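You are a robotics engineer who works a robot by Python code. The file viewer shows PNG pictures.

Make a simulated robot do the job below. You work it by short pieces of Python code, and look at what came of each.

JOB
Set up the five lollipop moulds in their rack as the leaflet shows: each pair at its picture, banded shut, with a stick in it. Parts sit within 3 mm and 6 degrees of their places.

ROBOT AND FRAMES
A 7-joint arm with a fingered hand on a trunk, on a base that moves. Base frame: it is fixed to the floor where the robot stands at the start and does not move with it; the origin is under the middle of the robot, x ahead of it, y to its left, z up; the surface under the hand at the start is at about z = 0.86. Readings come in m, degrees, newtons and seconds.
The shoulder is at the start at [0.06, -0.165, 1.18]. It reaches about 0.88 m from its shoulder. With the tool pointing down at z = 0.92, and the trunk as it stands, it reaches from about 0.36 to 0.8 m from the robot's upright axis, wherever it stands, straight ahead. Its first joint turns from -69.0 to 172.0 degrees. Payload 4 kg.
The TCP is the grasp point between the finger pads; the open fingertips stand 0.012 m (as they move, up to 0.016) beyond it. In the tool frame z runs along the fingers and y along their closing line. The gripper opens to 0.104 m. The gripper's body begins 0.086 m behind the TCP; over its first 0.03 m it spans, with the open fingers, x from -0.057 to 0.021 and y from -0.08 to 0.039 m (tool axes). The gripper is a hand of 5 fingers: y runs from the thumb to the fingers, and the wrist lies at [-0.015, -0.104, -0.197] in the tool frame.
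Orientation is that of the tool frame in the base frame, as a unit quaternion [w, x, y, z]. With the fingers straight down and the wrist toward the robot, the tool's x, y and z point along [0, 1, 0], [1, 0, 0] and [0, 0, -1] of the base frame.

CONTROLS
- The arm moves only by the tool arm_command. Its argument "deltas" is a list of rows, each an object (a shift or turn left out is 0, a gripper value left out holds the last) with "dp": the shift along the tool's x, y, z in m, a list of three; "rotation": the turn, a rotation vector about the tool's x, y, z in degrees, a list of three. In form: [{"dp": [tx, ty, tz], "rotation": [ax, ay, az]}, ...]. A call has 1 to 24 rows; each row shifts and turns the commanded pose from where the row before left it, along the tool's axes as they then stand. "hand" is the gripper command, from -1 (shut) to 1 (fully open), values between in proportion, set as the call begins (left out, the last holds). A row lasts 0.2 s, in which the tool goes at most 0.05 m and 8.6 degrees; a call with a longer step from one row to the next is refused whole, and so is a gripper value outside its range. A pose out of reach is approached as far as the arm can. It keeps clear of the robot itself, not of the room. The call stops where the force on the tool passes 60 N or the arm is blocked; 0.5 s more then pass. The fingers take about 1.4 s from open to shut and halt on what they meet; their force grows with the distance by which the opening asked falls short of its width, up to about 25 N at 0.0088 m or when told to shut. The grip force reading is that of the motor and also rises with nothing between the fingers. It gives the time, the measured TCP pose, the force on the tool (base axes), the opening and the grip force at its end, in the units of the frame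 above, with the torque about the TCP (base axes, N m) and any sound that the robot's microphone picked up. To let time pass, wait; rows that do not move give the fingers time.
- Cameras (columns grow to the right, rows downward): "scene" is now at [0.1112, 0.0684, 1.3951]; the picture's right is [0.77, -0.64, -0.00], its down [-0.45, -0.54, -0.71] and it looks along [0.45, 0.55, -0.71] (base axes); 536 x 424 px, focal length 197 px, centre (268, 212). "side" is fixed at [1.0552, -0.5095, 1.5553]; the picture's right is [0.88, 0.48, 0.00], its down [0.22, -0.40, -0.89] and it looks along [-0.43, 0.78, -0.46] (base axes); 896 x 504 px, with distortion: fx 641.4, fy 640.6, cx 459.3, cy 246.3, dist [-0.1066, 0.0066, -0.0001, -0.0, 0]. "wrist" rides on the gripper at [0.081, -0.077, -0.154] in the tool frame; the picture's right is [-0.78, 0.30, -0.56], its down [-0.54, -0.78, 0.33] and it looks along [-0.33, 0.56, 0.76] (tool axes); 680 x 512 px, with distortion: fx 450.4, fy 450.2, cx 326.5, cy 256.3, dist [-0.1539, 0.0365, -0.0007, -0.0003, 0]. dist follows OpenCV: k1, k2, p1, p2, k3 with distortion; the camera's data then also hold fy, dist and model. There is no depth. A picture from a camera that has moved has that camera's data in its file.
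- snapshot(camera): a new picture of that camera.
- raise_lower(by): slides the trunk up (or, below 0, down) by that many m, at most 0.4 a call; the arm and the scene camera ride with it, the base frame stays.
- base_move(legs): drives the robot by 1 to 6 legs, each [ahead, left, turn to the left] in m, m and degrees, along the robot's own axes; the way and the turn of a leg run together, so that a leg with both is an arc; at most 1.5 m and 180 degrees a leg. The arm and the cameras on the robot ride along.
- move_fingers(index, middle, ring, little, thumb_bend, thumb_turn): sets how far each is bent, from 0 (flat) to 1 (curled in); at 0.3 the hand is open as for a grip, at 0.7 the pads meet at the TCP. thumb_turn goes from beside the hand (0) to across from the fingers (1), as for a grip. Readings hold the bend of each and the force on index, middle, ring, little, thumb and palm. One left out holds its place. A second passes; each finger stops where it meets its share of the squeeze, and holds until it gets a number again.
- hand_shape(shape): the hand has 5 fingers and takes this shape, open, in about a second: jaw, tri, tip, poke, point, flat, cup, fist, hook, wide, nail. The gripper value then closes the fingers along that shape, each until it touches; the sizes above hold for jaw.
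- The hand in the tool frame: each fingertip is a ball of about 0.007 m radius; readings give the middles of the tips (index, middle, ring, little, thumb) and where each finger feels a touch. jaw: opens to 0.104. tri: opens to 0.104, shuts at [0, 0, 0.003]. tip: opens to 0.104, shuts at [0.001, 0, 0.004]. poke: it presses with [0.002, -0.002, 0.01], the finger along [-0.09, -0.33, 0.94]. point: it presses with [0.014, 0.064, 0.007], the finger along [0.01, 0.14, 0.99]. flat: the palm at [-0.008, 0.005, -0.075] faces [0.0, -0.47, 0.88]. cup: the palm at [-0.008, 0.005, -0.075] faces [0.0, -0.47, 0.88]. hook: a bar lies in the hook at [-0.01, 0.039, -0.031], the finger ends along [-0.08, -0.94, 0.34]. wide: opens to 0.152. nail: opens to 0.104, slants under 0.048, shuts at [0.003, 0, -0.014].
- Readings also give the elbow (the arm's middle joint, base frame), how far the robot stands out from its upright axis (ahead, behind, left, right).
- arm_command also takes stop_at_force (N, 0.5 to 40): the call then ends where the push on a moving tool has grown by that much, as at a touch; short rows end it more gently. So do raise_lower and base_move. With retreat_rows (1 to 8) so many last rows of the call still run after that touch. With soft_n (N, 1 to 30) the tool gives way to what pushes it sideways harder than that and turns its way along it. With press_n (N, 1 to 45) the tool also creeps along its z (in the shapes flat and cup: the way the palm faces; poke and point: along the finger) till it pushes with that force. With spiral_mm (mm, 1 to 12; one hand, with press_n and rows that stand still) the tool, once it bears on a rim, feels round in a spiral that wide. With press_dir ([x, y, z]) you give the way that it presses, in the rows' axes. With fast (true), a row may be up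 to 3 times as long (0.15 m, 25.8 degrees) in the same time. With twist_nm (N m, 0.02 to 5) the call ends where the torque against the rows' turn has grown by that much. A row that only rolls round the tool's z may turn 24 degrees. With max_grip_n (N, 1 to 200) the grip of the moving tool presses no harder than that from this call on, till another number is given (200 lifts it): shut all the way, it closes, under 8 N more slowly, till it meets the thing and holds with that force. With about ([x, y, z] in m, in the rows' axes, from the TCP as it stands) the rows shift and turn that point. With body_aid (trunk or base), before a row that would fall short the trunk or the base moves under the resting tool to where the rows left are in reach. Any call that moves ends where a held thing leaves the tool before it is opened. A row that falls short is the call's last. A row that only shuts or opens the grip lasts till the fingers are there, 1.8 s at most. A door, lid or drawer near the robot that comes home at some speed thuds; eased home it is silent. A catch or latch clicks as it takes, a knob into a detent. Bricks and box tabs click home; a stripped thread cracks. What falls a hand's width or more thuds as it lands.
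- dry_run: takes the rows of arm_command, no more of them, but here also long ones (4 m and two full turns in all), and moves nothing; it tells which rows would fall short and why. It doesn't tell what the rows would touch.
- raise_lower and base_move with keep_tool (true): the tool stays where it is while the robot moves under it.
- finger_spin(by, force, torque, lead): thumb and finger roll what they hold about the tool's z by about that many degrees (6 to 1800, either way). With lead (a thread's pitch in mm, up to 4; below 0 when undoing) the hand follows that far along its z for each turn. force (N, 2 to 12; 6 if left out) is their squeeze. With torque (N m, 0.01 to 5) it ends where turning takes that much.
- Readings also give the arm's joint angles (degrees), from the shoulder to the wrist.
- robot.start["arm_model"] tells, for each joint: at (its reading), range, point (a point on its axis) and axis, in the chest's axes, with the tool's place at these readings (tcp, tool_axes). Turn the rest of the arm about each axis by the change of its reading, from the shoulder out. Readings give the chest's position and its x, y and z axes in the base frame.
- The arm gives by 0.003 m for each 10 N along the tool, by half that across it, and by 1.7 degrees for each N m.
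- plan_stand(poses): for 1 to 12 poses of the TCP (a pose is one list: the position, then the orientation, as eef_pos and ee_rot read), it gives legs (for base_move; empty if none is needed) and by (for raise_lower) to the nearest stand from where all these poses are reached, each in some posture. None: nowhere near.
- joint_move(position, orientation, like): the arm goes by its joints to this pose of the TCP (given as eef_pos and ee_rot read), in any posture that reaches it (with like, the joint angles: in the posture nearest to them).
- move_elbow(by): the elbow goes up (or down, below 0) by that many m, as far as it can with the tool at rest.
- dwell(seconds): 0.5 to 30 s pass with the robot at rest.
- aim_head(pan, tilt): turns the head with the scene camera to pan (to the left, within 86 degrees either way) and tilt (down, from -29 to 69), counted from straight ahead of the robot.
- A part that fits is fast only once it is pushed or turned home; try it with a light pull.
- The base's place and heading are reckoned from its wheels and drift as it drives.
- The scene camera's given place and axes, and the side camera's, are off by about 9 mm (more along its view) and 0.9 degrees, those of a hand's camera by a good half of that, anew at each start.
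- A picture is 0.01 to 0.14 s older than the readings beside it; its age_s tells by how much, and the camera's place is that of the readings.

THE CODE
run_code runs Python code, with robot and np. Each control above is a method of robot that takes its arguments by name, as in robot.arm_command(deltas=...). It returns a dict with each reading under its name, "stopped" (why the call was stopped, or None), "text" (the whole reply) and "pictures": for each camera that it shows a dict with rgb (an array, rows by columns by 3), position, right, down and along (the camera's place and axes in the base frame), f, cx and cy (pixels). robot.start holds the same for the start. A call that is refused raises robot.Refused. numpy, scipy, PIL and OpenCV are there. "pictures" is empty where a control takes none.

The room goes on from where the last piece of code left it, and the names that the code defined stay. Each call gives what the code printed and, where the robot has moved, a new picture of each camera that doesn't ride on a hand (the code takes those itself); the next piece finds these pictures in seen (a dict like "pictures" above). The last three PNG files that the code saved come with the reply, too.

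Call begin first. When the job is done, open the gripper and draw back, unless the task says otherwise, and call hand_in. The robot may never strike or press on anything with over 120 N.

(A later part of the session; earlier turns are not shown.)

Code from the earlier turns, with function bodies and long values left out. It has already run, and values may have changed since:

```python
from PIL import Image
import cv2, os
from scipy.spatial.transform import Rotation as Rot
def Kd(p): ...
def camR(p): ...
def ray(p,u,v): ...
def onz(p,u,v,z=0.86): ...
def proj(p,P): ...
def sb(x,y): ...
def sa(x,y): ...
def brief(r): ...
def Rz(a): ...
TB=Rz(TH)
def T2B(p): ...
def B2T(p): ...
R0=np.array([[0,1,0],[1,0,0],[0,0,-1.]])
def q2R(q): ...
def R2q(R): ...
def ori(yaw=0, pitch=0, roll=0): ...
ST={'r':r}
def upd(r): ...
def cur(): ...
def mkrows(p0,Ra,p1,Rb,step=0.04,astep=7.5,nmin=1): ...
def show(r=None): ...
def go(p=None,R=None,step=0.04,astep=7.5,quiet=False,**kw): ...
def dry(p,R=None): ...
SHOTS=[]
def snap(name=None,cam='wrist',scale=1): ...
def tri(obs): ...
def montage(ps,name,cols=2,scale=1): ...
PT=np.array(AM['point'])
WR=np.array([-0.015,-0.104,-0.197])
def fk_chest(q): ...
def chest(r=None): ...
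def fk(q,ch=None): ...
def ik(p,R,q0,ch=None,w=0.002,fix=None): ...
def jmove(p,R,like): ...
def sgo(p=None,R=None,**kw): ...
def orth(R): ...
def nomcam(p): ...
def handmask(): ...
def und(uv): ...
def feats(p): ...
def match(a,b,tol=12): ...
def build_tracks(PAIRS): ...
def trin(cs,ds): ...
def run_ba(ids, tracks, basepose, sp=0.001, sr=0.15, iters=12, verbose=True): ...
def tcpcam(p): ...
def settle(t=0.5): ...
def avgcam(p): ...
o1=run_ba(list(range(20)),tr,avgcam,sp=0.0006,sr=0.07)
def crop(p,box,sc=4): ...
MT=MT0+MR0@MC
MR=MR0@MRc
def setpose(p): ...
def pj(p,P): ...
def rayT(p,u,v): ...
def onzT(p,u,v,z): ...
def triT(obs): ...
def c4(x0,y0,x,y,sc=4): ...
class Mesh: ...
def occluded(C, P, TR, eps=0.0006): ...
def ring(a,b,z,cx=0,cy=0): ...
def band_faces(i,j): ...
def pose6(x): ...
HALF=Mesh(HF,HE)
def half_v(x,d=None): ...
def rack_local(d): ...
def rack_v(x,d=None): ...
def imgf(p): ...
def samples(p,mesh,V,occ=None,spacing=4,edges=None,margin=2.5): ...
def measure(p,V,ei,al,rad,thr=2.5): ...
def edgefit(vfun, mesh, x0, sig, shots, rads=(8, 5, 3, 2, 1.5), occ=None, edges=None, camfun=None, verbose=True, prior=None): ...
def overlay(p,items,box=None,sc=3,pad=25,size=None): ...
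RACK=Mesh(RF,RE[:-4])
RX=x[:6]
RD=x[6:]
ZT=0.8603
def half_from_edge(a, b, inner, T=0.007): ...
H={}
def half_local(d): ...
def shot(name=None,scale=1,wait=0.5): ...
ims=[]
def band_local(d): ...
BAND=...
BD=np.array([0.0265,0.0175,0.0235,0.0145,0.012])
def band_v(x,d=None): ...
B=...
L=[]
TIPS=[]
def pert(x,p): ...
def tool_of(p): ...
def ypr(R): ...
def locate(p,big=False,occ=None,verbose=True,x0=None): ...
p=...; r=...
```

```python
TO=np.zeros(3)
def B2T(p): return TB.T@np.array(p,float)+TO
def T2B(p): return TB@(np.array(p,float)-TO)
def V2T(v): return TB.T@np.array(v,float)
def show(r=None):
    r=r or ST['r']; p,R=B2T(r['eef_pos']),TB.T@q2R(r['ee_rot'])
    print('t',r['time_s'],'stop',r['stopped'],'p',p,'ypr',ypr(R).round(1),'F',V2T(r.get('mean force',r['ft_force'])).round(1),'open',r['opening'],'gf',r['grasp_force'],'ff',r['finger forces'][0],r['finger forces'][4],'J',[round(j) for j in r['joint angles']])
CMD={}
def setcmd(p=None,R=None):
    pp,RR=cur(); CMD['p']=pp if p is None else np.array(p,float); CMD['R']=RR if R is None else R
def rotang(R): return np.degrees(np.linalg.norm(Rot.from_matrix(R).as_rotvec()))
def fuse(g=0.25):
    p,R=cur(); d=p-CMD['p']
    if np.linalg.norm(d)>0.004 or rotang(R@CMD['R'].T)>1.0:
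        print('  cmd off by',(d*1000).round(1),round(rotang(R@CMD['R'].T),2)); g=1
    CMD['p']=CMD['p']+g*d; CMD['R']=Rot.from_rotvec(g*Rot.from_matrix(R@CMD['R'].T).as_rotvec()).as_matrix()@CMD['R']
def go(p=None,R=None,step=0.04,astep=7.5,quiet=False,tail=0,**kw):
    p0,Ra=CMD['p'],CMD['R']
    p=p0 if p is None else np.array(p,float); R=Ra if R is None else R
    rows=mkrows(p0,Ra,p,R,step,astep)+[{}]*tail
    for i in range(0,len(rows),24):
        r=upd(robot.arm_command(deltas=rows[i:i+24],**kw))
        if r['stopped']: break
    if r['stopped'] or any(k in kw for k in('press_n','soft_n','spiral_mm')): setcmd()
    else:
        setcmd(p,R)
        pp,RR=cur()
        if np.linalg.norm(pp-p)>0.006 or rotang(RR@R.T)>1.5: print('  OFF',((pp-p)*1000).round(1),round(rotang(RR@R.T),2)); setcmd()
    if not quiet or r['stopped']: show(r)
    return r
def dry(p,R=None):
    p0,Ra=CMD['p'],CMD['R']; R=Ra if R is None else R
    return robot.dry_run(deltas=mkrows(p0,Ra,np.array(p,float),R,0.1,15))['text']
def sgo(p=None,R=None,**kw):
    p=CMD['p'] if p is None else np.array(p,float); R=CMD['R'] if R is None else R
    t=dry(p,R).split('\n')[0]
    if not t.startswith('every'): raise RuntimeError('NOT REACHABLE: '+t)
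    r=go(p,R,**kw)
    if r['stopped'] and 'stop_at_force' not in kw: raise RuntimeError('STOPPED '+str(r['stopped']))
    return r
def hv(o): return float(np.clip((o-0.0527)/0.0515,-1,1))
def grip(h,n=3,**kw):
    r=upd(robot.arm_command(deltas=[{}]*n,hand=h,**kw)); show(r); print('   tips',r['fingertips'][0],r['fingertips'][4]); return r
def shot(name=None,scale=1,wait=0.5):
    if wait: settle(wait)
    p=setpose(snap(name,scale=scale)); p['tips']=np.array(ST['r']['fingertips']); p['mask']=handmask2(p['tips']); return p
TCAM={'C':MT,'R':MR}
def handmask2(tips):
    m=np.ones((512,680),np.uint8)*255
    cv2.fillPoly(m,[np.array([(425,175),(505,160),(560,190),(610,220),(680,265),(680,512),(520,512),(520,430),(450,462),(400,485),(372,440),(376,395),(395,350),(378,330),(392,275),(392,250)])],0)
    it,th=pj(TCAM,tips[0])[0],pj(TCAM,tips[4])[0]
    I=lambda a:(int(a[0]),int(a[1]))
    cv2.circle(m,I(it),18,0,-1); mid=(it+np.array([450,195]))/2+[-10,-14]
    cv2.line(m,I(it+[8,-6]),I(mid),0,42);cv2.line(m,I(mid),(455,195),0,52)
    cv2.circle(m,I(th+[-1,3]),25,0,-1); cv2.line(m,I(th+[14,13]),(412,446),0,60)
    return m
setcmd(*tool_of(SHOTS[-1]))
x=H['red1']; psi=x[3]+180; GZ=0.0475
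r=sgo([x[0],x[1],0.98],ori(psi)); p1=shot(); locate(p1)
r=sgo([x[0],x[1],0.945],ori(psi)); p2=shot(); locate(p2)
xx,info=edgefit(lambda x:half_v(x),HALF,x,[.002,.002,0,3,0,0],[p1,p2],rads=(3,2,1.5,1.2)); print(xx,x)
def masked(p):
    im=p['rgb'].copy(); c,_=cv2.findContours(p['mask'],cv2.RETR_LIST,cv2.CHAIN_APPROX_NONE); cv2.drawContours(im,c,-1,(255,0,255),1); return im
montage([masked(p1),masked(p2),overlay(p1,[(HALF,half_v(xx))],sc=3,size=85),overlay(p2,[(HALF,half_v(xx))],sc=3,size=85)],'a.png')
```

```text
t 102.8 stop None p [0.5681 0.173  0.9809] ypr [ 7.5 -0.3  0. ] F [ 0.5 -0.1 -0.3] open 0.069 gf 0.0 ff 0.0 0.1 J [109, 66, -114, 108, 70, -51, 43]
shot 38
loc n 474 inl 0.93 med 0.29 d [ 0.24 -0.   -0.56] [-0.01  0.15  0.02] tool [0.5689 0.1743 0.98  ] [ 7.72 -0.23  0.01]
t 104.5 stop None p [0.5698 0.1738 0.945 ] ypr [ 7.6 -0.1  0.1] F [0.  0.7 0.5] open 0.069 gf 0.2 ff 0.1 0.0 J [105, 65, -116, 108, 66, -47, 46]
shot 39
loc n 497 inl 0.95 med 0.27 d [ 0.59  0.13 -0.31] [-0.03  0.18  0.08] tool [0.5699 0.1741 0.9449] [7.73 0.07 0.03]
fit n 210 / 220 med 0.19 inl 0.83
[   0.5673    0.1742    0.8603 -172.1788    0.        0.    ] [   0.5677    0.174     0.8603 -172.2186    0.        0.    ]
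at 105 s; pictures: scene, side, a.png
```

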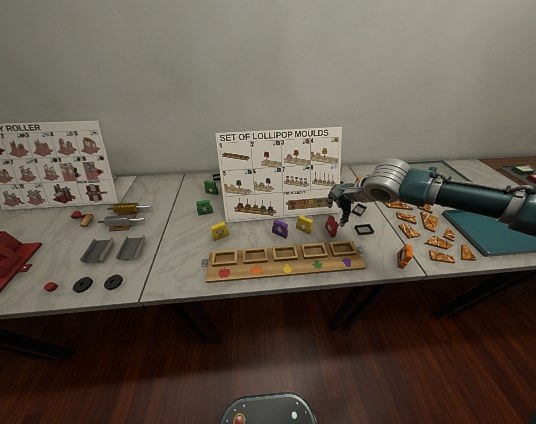

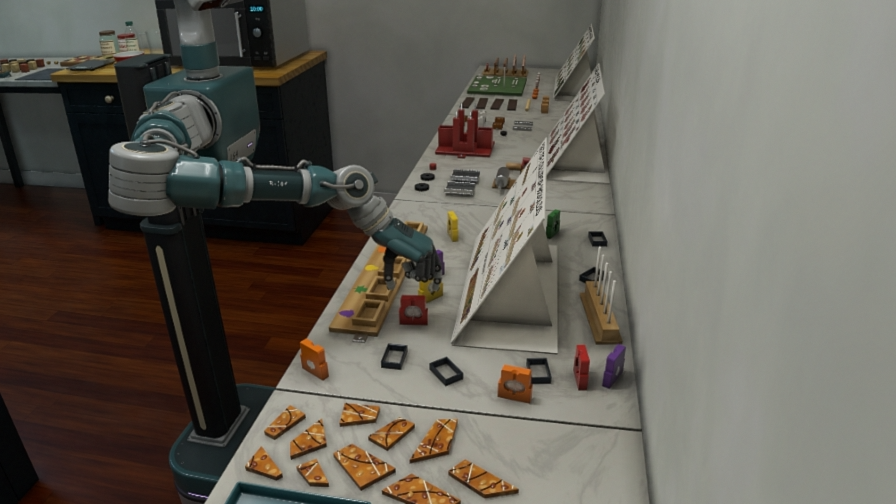

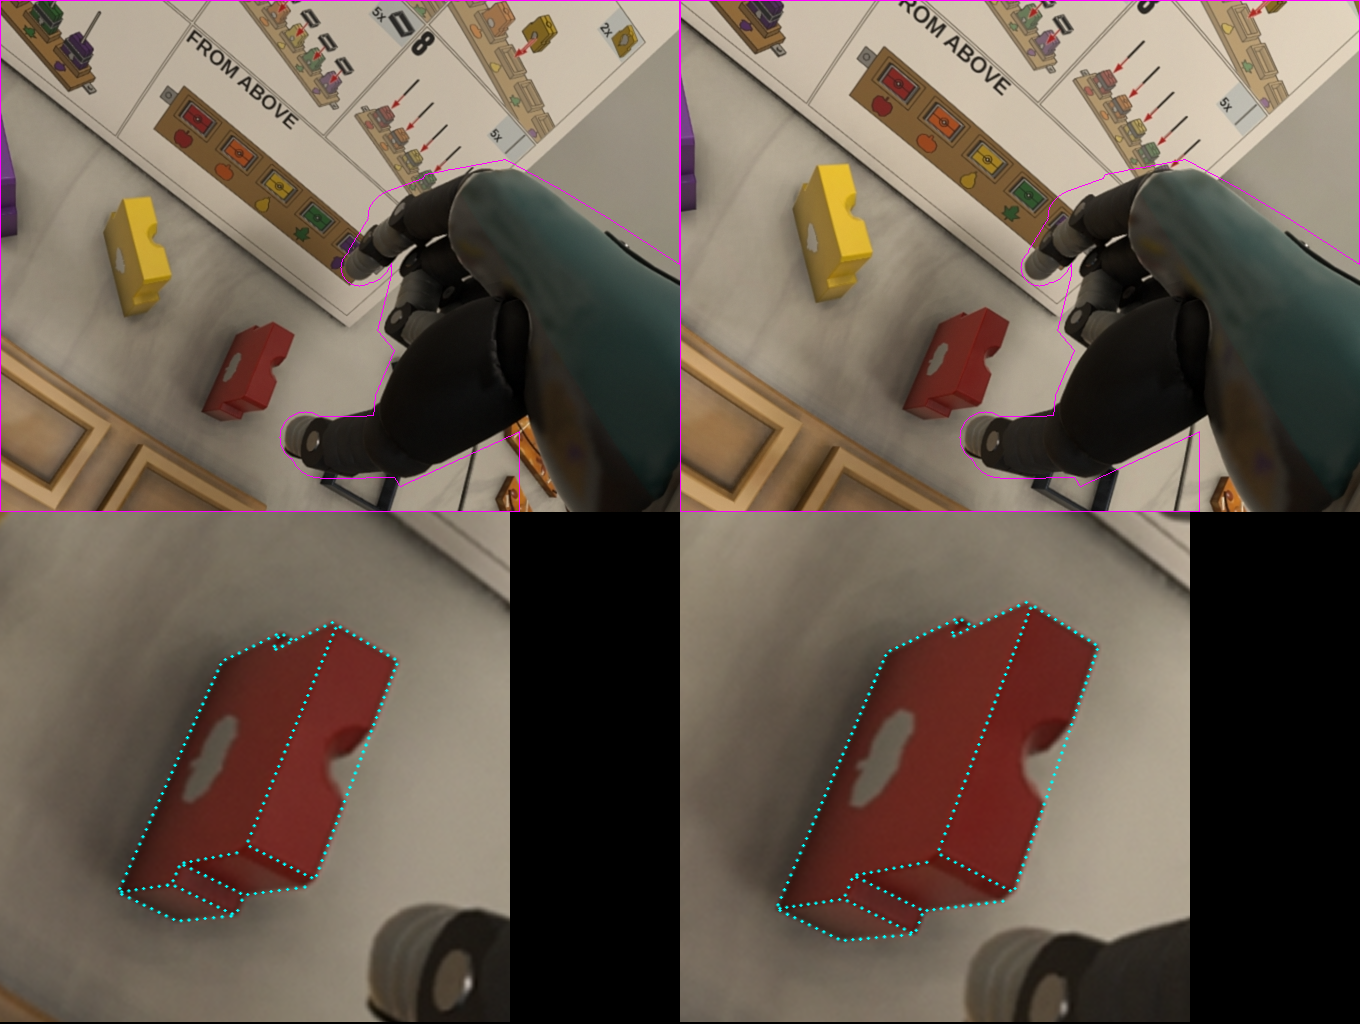

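```python
H['red1']=xx
setcmd(*tool_of(p2))
r=sgo([xx[0],xx[1],ZT+GZ],ori(xx[3]+180),step=0.008,stop_at_force=5)
p3=shot(); locate(p3)
def intool(p,x):
    t,R=tool_of(p); tx,Rx=pose6(x); return R.T@(tx-t),R.T@Rx
xx,info=edgefit(lambda x:half_v(x),HALF,xx,[.002,.002,0,3,0,0],[p3],rads=(3,2,1.5,1.2)); print(xx,intool(p3,xx)[0])
montage([masked(p3),overlay(p3,[(HALF,half_v(xx))],sc=2.5,size=110)],'a.png')
```

```text
t 107.0 stop None p [0.5659 0.1742 0.9078] ypr [ 7.6 -0.1  0.1] F [-0.8 -0.4 -0.2] open 0.069 gf 0.0 ff 0.0 0.0 J [100, 65, -117, 107, 60, -44, 50]
shot 40
loc n 423 inl 0.90 med 0.20 d [0.81 0.02 0.47] [0.01 0.08 0.13] tool [0.5665 0.175  0.9089] [7.78 0.01 0.13]
fit n 134 / 140 med 0.21 inl 0.87
[   0.5679    0.174     0.8603 -171.9786    0.        0.    ] [-0.0013  0.0012  0.0486]
at 107 s; pictures: scene, side, a.png
```

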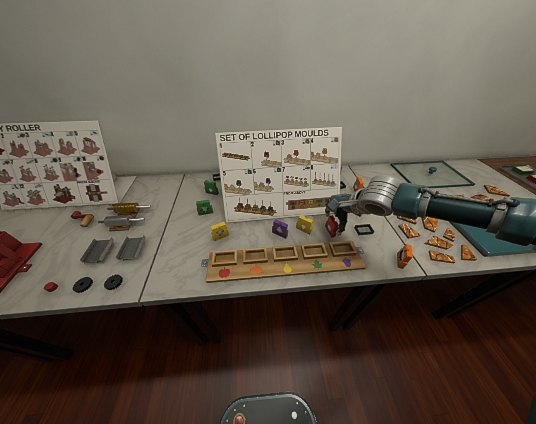

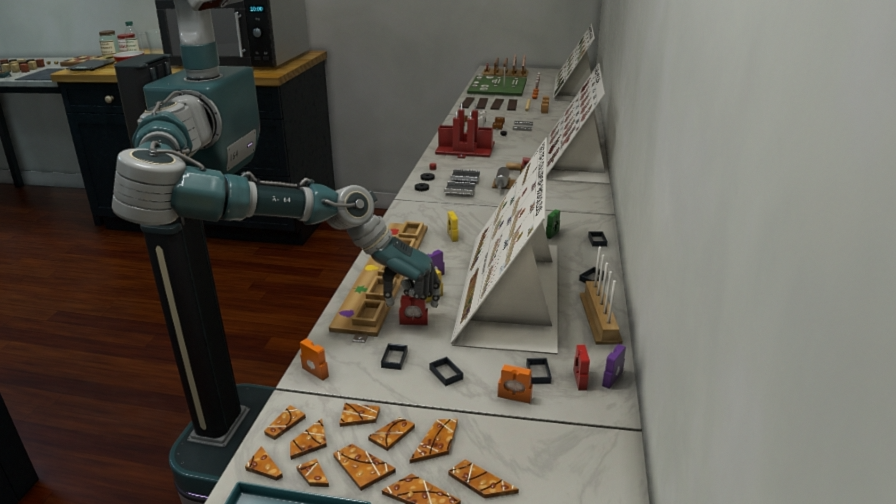

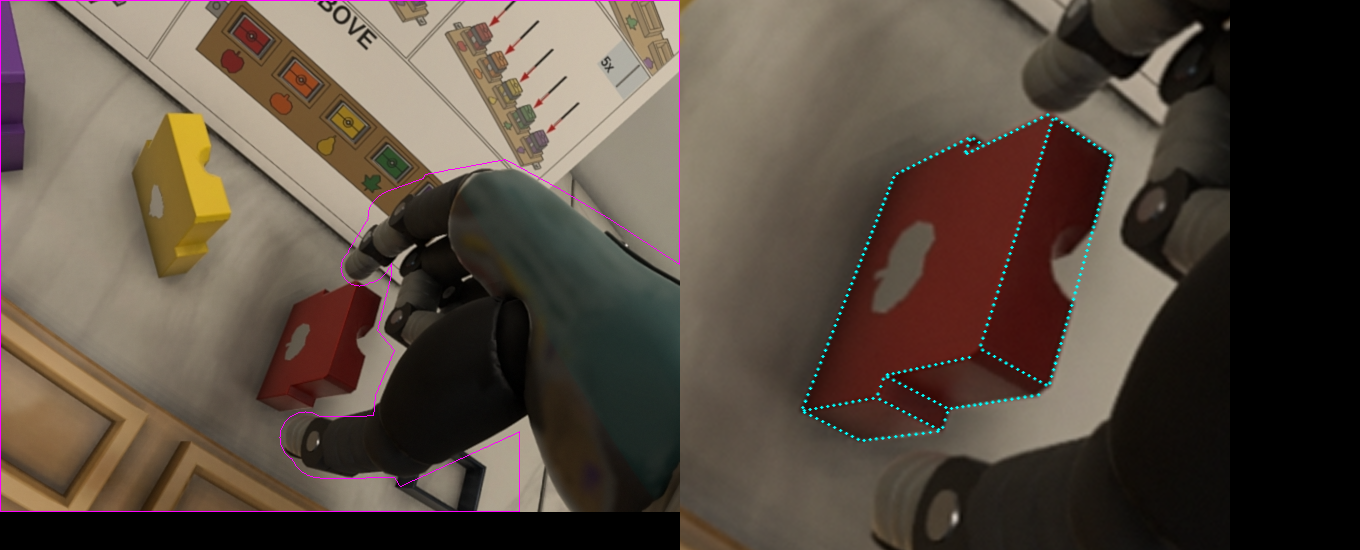

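```python
def rel(d,**kw): return go(CMD['p']+np.array(d,float),**kw)
def relt(d,**kw): return go(CMD['p']+CMD['R']@np.array(d,float),**kw)
r=relt([-0.001,0.001,0.0005],quiet=True)
r=grip(hv(0.054),n=2)
r=grip(-1,n=5,max_grip_n=10)
p4=shot(); locate(p4)
x4,info=edgefit(lambda x:half_v(x),HALF,xx,[.002,.002,0.001,3,3,3],[p4],rads=(3,2,1.5,1.2)); print(x4,intool(p4,x4)[0])
r=rel([0,0,0.03],step=0.008)
p5=shot(); locate(p5)
def x_of(t,R): return np.r_[t,Rot.from_matrix(R).as_euler('ZYX',degrees=True)]
def held_x(p,G):
    t,R=tool_of(p); return x_of(t+R@G[0],R@G[1])
G=intool(p4,x4)
x5,info=edgefit(lambda x:half_v(x),HALF,held_x(p5,G),[.002,.002,0.002,3,3,3],[p5],rads=(4,3,2,1.5,1.2)); print(x5,intool(p5,x5)[0],info['sd'])
montage([masked(p5),overlay(p5,[(HALF,half_v(x5))],sc=3,size=100)],'a.png')
```

```text
t 109.7 stop None p [0.5671 0.1725 0.9077] ypr [ 7.6 -0.2  0.1] F [-0.1  0.3  0.1] open 0.0529 gf 0.1 ff 0.0 0.0 J [100, 65, -117, 107, 60, -44, 50]
   tips [-0.0006, 0.0333, 0.004] [-0.0008, -0.0351, 0.0031]
t 111.9 stop None p [0.5671 0.1725 0.9073] ypr [ 7.6 -0.1  0.1] F [0.  0.  0.2] open 0.0414 gf 10.0 ff 9.8 9.8 J [100, 65, -117, 107, 60, -44, 50]
   tips [0.0006, 0.026, 0.0036] [0.0003, -0.0288, 0.0019]
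shot 41
loc n 420 inl 0.91 med 0.19 d [-0.16  1.23  0.68] [0.01 0.08 0.11] tool [0.5668 0.174  0.9081] [7.77 0.   0.08]
fit n 98 / 102 med 0.10 inl 0.91
[   0.5657    0.1738    0.8607 -172.0625   -0.4223    0.3346] [-0.0001 -0.0011  0.0475]
t 113.7 stop None p [0.5673 0.1729 0.9381] ypr [ 7.6 -0.1 -0.1] F [-0.5 -0.3 -0.2] open 0.0414 gf 9.9 ff 9.9 9.9 J [103, 66, -115, 108, 64, -47, 46]
shot 42
loc n 542 inl 0.94 med 0.21 d [-0.23 -0.27 -0.52] [-0.02  0.2   0.06] tool [0.5673 0.1739 0.9373] [7.74 0.08 0.12]
fit n 95 / 101 med 0.10 inl 0.91
[   0.5662    0.1737    0.89   -172.037    -0.4025    0.3957] [-0.0001 -0.001   0.0473] [0.0002 0.0002 0.0005 0.2036 0.1953 0.1558]
at 114 s; pictures: scene, side, a.png
```

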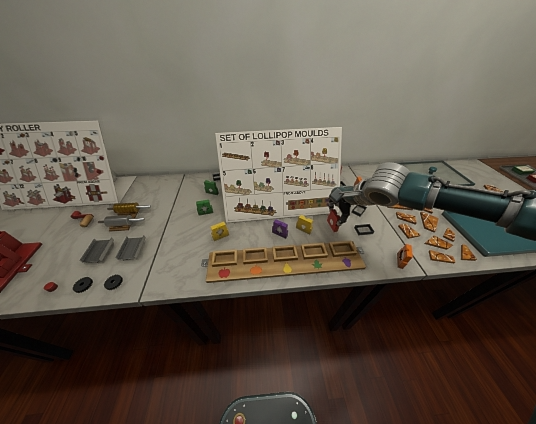

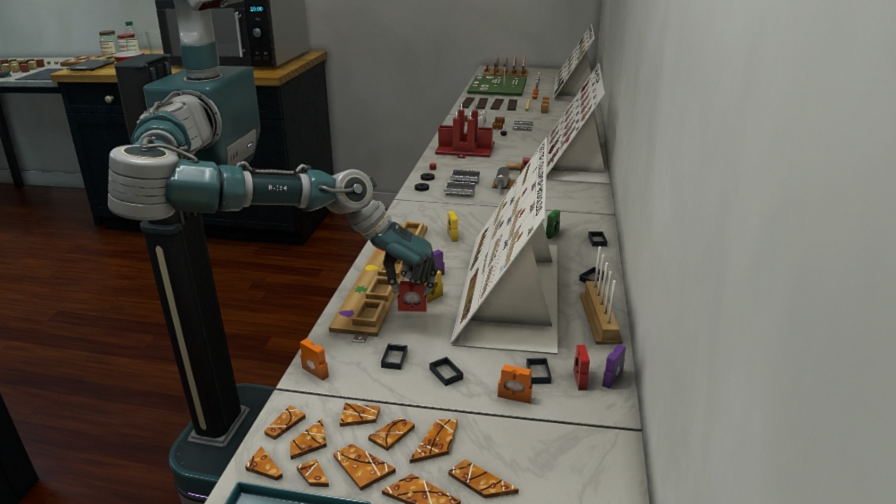

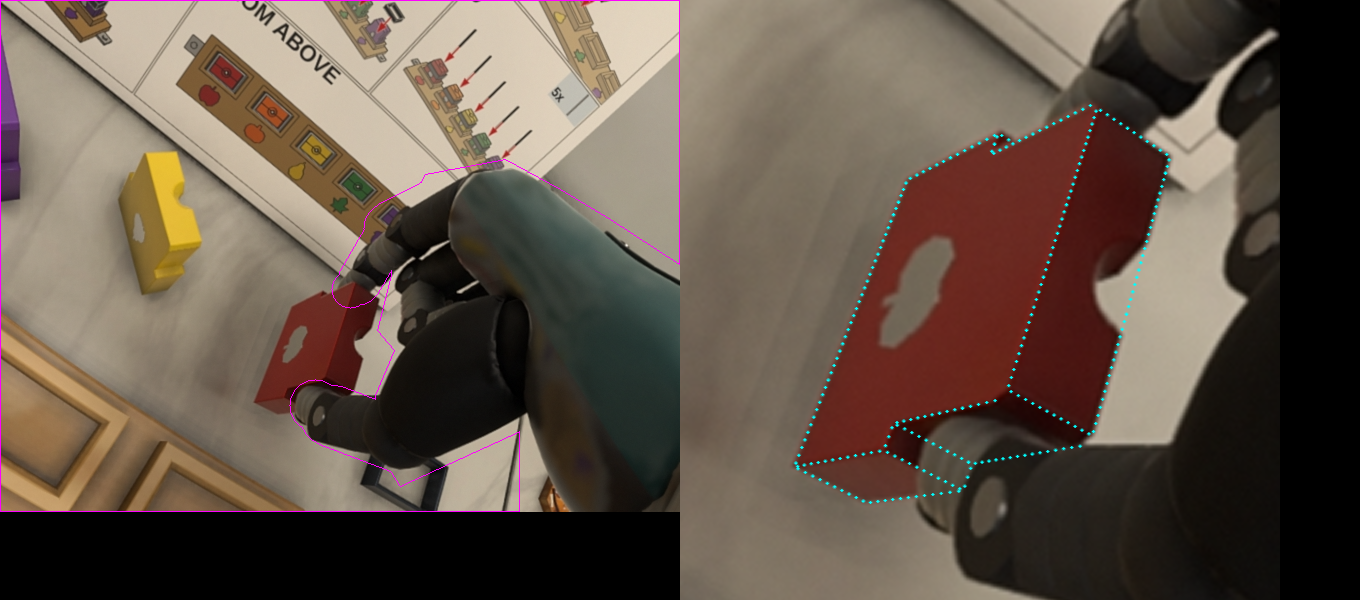

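```python
G=intool(p5,x5)
def pocket(k,dx=0,dz=0,dy=0):
    t,R=pose6(RX); return t+R@np.array([dx,(2-k)*RD[0]+dy,dz])
def half_goal(k,front,dz=0,off=0.0073):
    return np.r_[pocket(k,-off if front else off,dz),RX[3]+(-90 if front else 90),0,0]
def tool_for(x,G):
    t,Rx=pose6(x); R=Rx@G[1].T; return t-R@G[0],R
PLACED={}
def occ_all(extra=()):
    L=[half_v(x)[HALF.tri] for x in PLACED.values()]+[V[m.tri] for m,V in extra]
    return np.concatenate(L) if L else None
def look_held(G,vf=None,mesh=None,big=False,sig=None,verbose=True):
    vf=vf or half_v; mesh=mesh or HALF
    p=shot(); locate(p,big=big,occ=occ_all([(mesh,vf(held_x(p,G)))]),verbose=verbose)
    x,info=edgefit(lambda x:vf(x),mesh,held_x(p,G),sig or [.001,.001,0.0007,2,2,2],[p],rads=(3,2,1.5,1.2),occ=occ_all([(RACK,rack_v(RX))]),verbose=False)
    G2=intool(p,x)
    if verbose: print('  held n',info['n'],'inl %.2f'%info['inl'],'x',x.round(4),'G',(G2[0]*1000).round(2))
    return p,x,G2
def err(x,goal):
    t,R=pose6(x);tg,Rg=pose6(goal); Rr=pose6(RX)[1]
    return (Rr.T@(t-tg)*1000).round(2),np.degrees(Rr.T@Rot.from_matrix(R@Rg.T).as_rotvec()).round(2)
r=rel([0,0,0.06],step=0.02)
goal=half_goal(0,True,0.06)
r=sgo(*tool_for(goal,G),step=0.03,astep=6)
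p,x,G=look_held(G); setcmd(*tool_of(p)); print(err(x,goal))
goal=half_goal(0,True,0.019)
r=sgo(*tool_for(goal,G),step=0.01)
p,x,G=look_held(G); setcmd(*tool_of(p)); print(err(x,goal))
Image.fromarray(overlay(p,[(HALF,half_v(x)),(RACK,rack_v(RX))],sc=4,size=130)).save('a.png')
```

```text
t 115.4 stop None p [0.5661 0.1739 0.9991] ypr [ 7.6 -0.2  0.1] F [-0.3 -0.6 -0.4] open 0.0413 gf 10.0 ff 9.8 9.7 J [108, 66, -111, 109, 72, -54, 42]
t 119.3 stop None p [0.4689 0.5258 0.9795] ypr [90.6 -0.5  0.6] F [ 0.   0.  -0.7] open 0.0413 gf 10.5 ff 9.7 9.8 J [95, 27, -97, 101, 108, -49, -23]
shot 43
loc n 325 inl 0.90 med 0.11 d [-1.25  0.21 -0.77] [-0.02 -0.01 -0.  ] tool [0.467  0.5262 0.9795] [90.67 -0.37  0.58]
  held n 96 inl 0.90 x [  0.467    0.5255   0.9321 -89.1248   0.0408   0.1217] G [-0.41 -0.99 47.41]
(array([-2.44,  0.83, -0.29]), array([ 0.04, -0.12,  0.02]))
t 121.8 stop None p [0.4691 0.5247 0.939 ] ypr [90.6 -0.5  0.6] F [-0.1 -0.3 -0.8] open 0.0413 gf 9.6 ff 9.7 9.7 J [92, 27, -100, 100, 106, -46, -25]
shot 44
loc n 326 inl 0.93 med 0.18 d [0.32 0.45 0.12] [0.   0.01 0.04] tool [0.4695 0.5251 0.9391] [90.69 -0.48  0.64]
  held n 95 inl 0.93 x [  0.4688   0.5239   0.8916 -89.3977  -0.4757  -0.586 ] G [ 0.22 -1.65 47.53]
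(array([-0.64, -0.79,  0.23]), array([-0.47,  0.59, -0.26]))
at 122 s; pictures: scene, side, a.png
```

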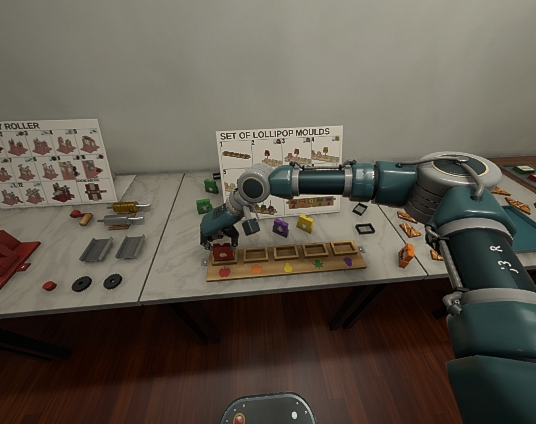

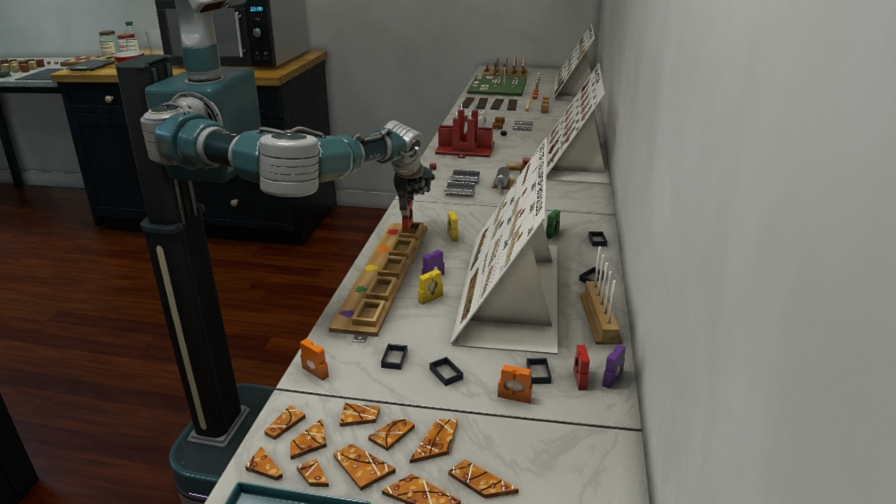

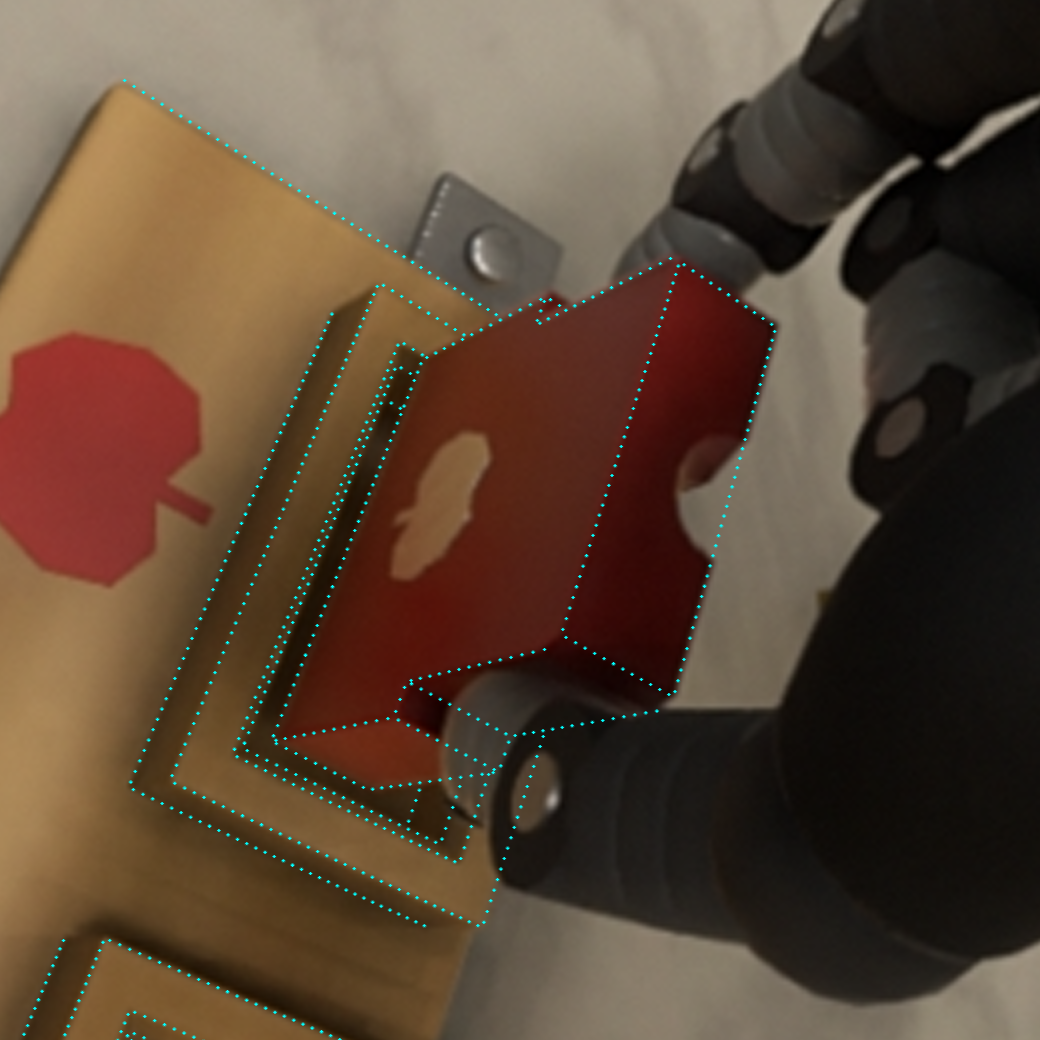

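```python
G=intool(p5,x5); G=(G[0]+np.array([-0.0001,0,0]),G[1])
print(err(held_x(p,G),goal))
goal=half_goal(0,True,0.005)
r=go(*tool_for(goal,G),step=0.003,stop_at_force=3)
p,x,G2=look_held(G); print(err(x,goal),err(held_x(p,G),goal)); show()
Image.fromarray(overlay(p,[(HALF,half_v(x)),(RACK,rack_v(RX))],sc=4,size=130)).save('a.png')
```

```text
(array([-0.19, -0.19,  0.45]), array([0.16, 0.12, 0.06]))
t 123.8 stop None p [0.4695 0.5241 0.9258] ypr [90.6 -0.5  0.6] F [ 0.3 -0.1 -1. ] open 0.0413 gf 9.8 ff 9.8 9.8 J [91, 27, -101, 100, 104, -45, -25]
shot 45
loc n 314 inl 0.87 med 0.19 d [ 0.33  0.35 -0.7 ] [ 0.03 -0.    0.02] tool [0.4694 0.5249 0.9251] [90.67 -0.44  0.56]
  held n 64 inl 0.87 x [  0.4694   0.5238   0.8778 -89.2277  -0.3162   0.3972] G [-0.47 -1.43 47.3 ]
(array([-0.02, -0.88,  0.44]), array([-0.32, -0.4 , -0.09])) (array([-0.25, -0.49,  0.44]), array([0.12, 0.05, 0.04]))
t 124.3 stop None p [0.4695 0.5238 0.9258] ypr [90.6 -0.5  0.6] F [-0.2 -0.2 -1.1] open 0.0413 gf 10.2 ff 9.8 9.8 J [91, 27, -101, 100, 104, -45, -25]
at 124 s; pictures: scene, side, a.png
```

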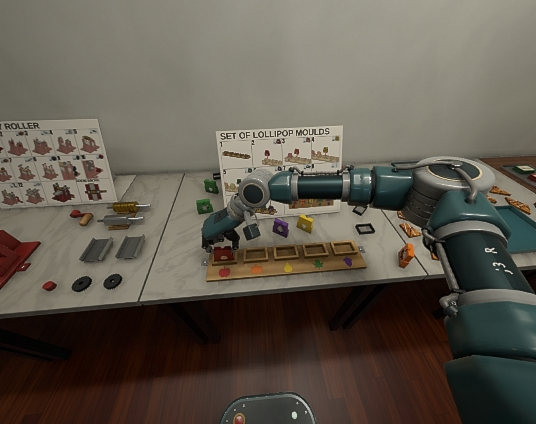

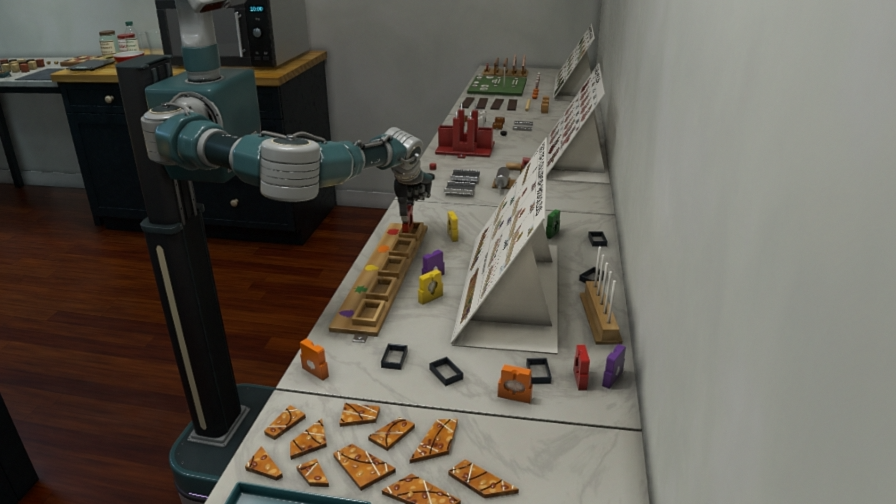

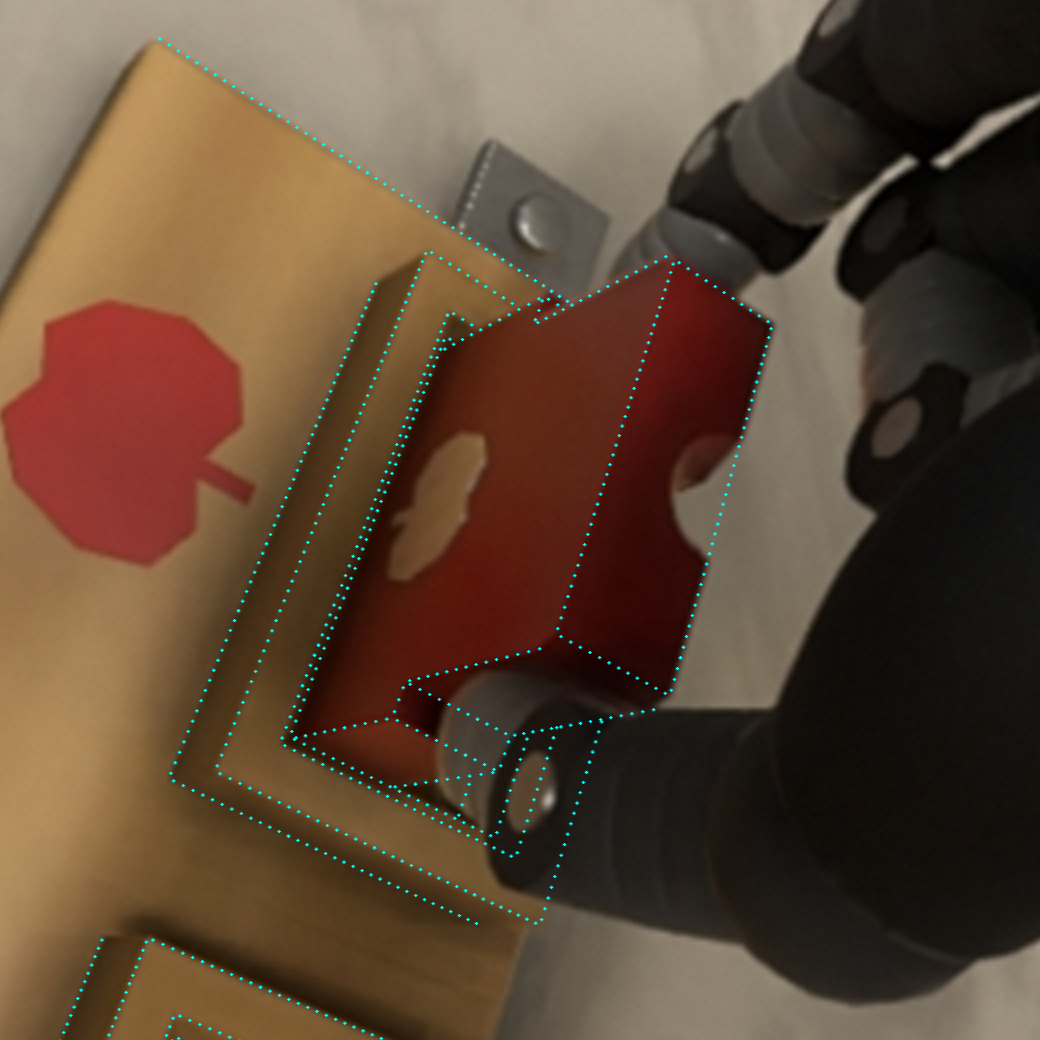

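```python
setcmd(*tool_of(p))
goal=half_goal(0,True,-0.0015)
r=go(*tool_for(goal,G),step=0.0015,stop_at_force=2.5,tail=3)
p,x,G2=look_held(G); print(err(x,half_goal(0,True)))
r=grip(hv(0.047),n=2)
r=grip(hv(0.060),n=2)
p=shot(); locate(p,occ=half_v(x)[HALF.tri]); setcmd(*tool_of(p))
r=rel([0,0,0.04],step=0.008)
def fit_placed(name,x0,ps,sig=(.001,.001,0.0005,2,1.5,1.5)):
    oc=[half_v(v)[HALF.tri] for k,v in PLACED.items() if k!=name]+[rack_v(RX)[RACK.tri]]
    x,info=edgefit(lambda x:half_v(x),HALF,x0,sig,ps,rads=(3,2,1.5,1.2),occ=np.concatenate(oc)); PLACED[name]=x; return x
p2=shot(); locate(p2,occ=half_v(x)[HALF.tri])
x=fit_placed('red1',half_goal(0,True),[p,p2]); print(err(x,half_goal(0,True)))
Image.fromarray(overlay(p2,[(HALF,half_v(x)),(RACK,rack_v(RX))],sc=4,size=130)).save('a.png')
```

```text
t 126.3 stop stopped in row 7: the force on the tool changed by as much as was asked; the commanded pose now lies on the row's line, as far along as the tool got p [0.47   0.5243 0.9193] ypr [90.6 -0.2  0.5] F [ 0.2 -0.2  0.8] open 0.0413 gf 9.7 ff 9.7 9.9 J [90, 26, -102, 99, 105, -44, -26]
shot 46
loc n 313 inl 0.85 med 0.19 d [-0.08 -0.12 -0.41] [ 0.04  0.03 -0.02] tool [0.4702 0.5256 0.9192] [90.67 -0.29  0.54]
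  held n 62 inl 0.86 x [  0.47     0.5245   0.8719 -89.2499  -0.3461   0.0874] G [-0.25 -1.31 47.27]
(array([ 0.58, -0.15, -0.47]), array([-0.35, -0.09, -0.11]))
t 127.5 stop None p [0.4702 0.5243 0.9192] ypr [90.6 -0.3  0.5] F [ 0.3 -0.1  0. ] open 0.0452 gf 0.1 ff 0.1 0.3 J [90, 26, -102, 99, 105, -44, -26]
   tips [-0.0001, 0.0298, 0.0038] [0.0004, -0.0315, 0.0032]
t 128.8 stop None p [0.4702 0.5245 0.9191] ypr [90.6 -0.2  0.5] F [ 0.1 -0.   0. ] open 0.0591 gf 0.0 ff 0.1 0.1 J [90, 26, -102, 99, 105, -44, -26]
   tips [-0.0004, 0.0357, 0.0038] [0.0007, -0.0381, 0.0023]
shot 47
loc n 308 inl 0.88 med 0.24 d [-0.07 -0.16 -0.39] [ 0.06  0.03 -0.02] tool [0.4704 0.5257 0.9189] [90.67 -0.3   0.54]
t 130.9 stop None p [0.4699 0.5244 0.96  ] ypr [90.6 -0.3  0.5] F [ 0.1 -0.1  0.3] open 0.0591 gf 0.0 ff 0.0 0.1 J [94, 27, -99, 100, 107, -48, -24]
shot 48
loc n 337 inl 0.86 med 0.20 d [-0.03  0.36 -1.23] [-0.01 -0.    0.01] tool [0.4697 0.5258 0.9585] [90.69 -0.27  0.51]
fit n 178 / 185 med 0.18 inl 0.85
(array([ 0.65, -0.21, -0.2 ]), array([ 0.  , -0.19,  0.13]))
at 131 s; pictures: scene, side, a.png
```

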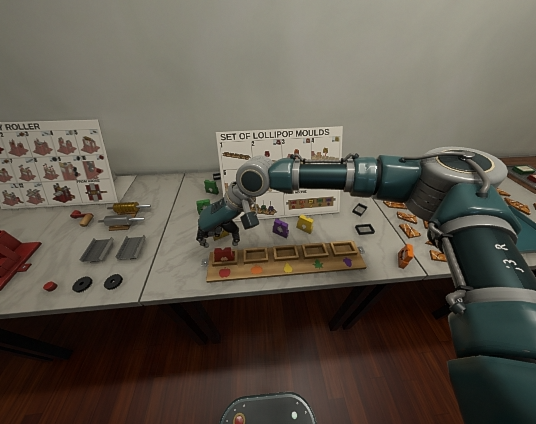

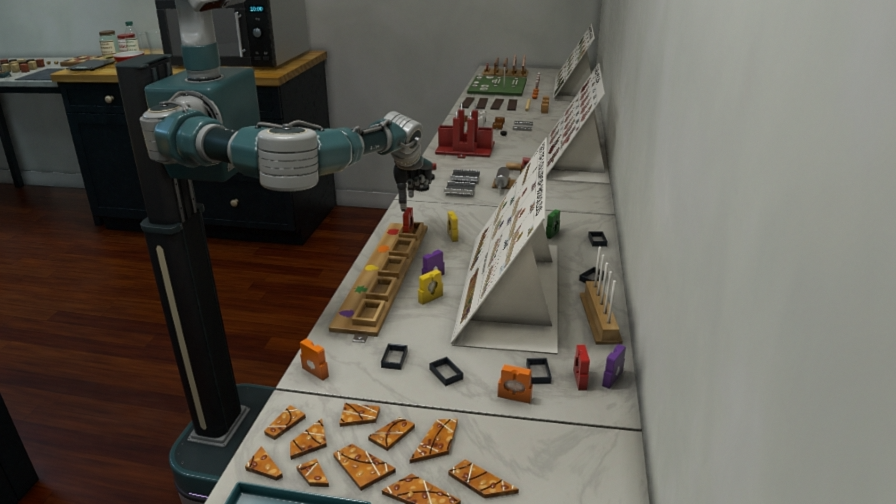

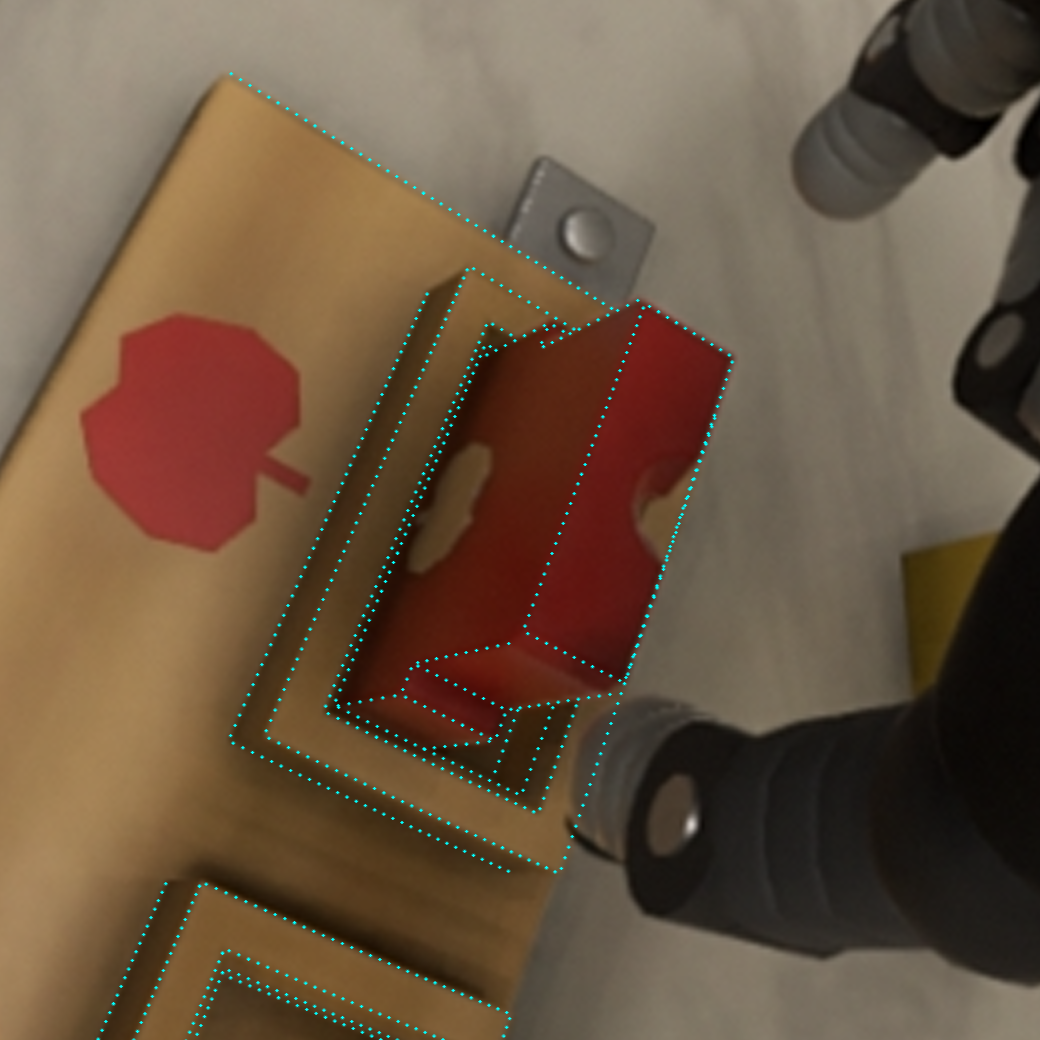

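```python
S=SHOTS
print('TR',triT([(S[0],541.5,113),(S[2],661,186)]))
print('BR',onzT(S[20],168,145,ZT),onzT(S[21],81,270,ZT))
print('baseBR',onzT(S[20],247,33,ZT+0.002),onzT(S[22],85,168,ZT+0.002))
print('TL',triT([(S[15],507,119),(S[14],597,146)]))
print('BL',onzT(S[0],37,105,ZT+0.003),onzT(S[3],149,40,ZT+0.003))
print('edge',onzT(S[20],0,452,ZT),onzT(S[10],0,322,ZT),onzT(S[10],227,47,ZT))
q=np.array(ST['r']['joint angles']);pp,RR,pts=fk(q);w=pp+RR@WR
print(np.linalg.norm(pts[3]-pts[1]),np.linalg.norm(w-pts[3]))
print(max(np.linalg.norm(fk_chest(np.r_[q[:3],a,q[4:]])[0]+fk_chest(np.r_[q[:3],a,q[4:]])[1]@WR-PT[1]) for a in range(2,40,2)))
for cam in ('side','scene'):
    p=seen[cam]; im=cv2.resize(p['rgb'],None,fx=3,fy=3,interpolation=cv2.INTER_CUBIC)
    p0,Rr=cur()
    for P,rad in [(p0+Rr@WR,0.065),(pts[3],0.075),(p0+Rr@MT,0.035),(p0+Rr@np.array([-0.015,-0.055,-0.13]),0.045)]:
        Pb=T2B(P);c=proj(p,Pb)[0];cv2.circle(im,(int(c[0]*3),int(c[1]*3)),int(3*p['f']*rad/((Pb-p['position'])@p['along'])),(255,255,0),1)
    Image.fromarray(im[200:800,600:1500] if cam=='side' else im[350:850,500:1500]).save(cam+'_c.png')
```

```text
TR (array([0.7982, 0.1227, 1.1259]), [array([ 0. , -0.3]), array([-0.1,  0.3])])
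BR [0.6531 0.1163 0.8603] [0.652  0.1146 0.8603]
baseBR [0.8453 0.1259 0.8623] [0.8427 0.125  0.8623]
TL (array([0.8084, 0.5578, 1.125 ]), [array([-0.1,  0.1]), array([ 0.1, -0. ])])
BL [0.6325 0.5338 0.8633] [0.6329 0.5319 0.8633]
edge [0.3863 0.0934 0.8603] [0.3723 0.4439 0.8603] [0.376  0.7404 0.8603]
0.3405352399529689 0.32101535889307736
0.661550804965636
at 131 s; pictures: side_c.png, scene_c.png
```

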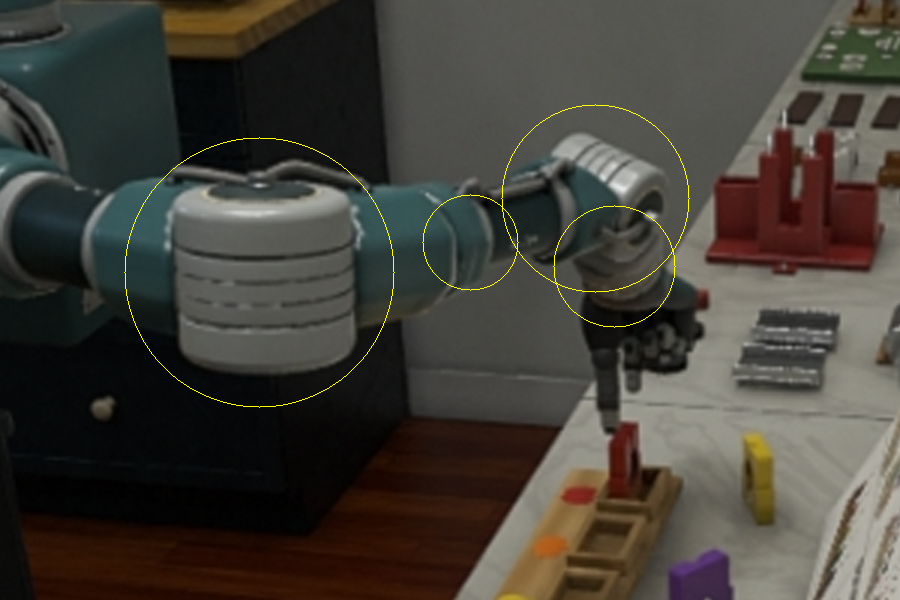

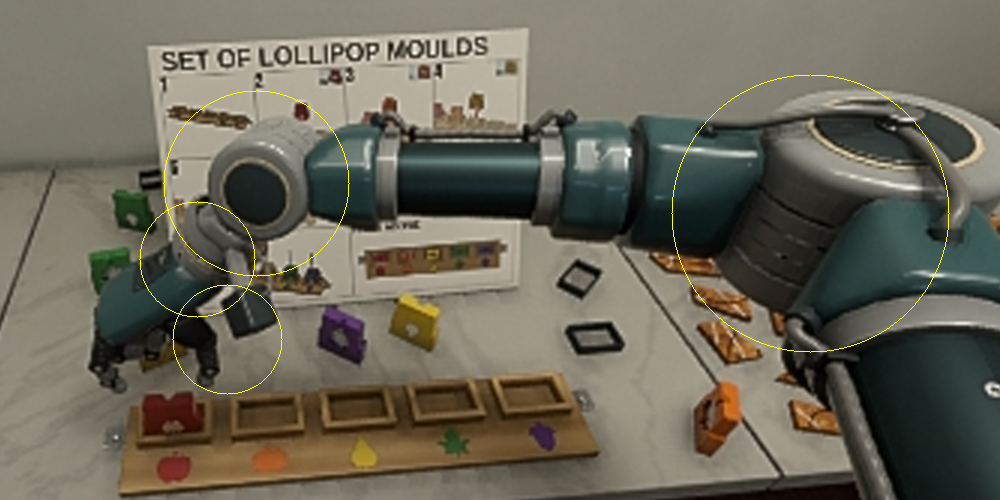

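```python
X=o1[1]; m=(X[:,0]>0.63)&(X[:,0]<0.83)&(X[:,1]>0.12)&(X[:,1]<0.53)&(X[:,2]>0.88)&(X[:,2]<1.12)
P=X[m]
for i in range(5):
    c=P.mean(0);n=np.linalg.svd(P-c)[2][2];d=(P-c)@n;P=P[np.abs(d)<max(2*d.std(),0.0005)]
print(len(P),c,n)
def onpl(p,u,v):
    o,d=rayT(p,u,v); return o+d*((c-o)@n)/(d@n)
print('TR',onpl(S[0],541.5,113),onpl(S[2],661,186),'TL',onpl(S[15],507,119),onpl(S[14],597,146),'BL',onpl(S[0],37,105),'BR',onpl(S[20],168,145))
Image.fromarray(np.hstack([S[14]['rgb'],S[15]['rgb']])).save('a.png')
```

```text
610 [0.7084 0.3531 0.9854] [ 0.8645  0.0383 -0.5011]
TR [0.7996 0.1216 1.1251] [0.8001 0.1212 1.1259] TL [0.7811 0.5394 1.1251] [0.7808 0.5412 1.1246] BL [0.6311 0.5329 0.8657] BR [0.6494 0.1158 0.8654]
at 131 s; pictures: a.png
```

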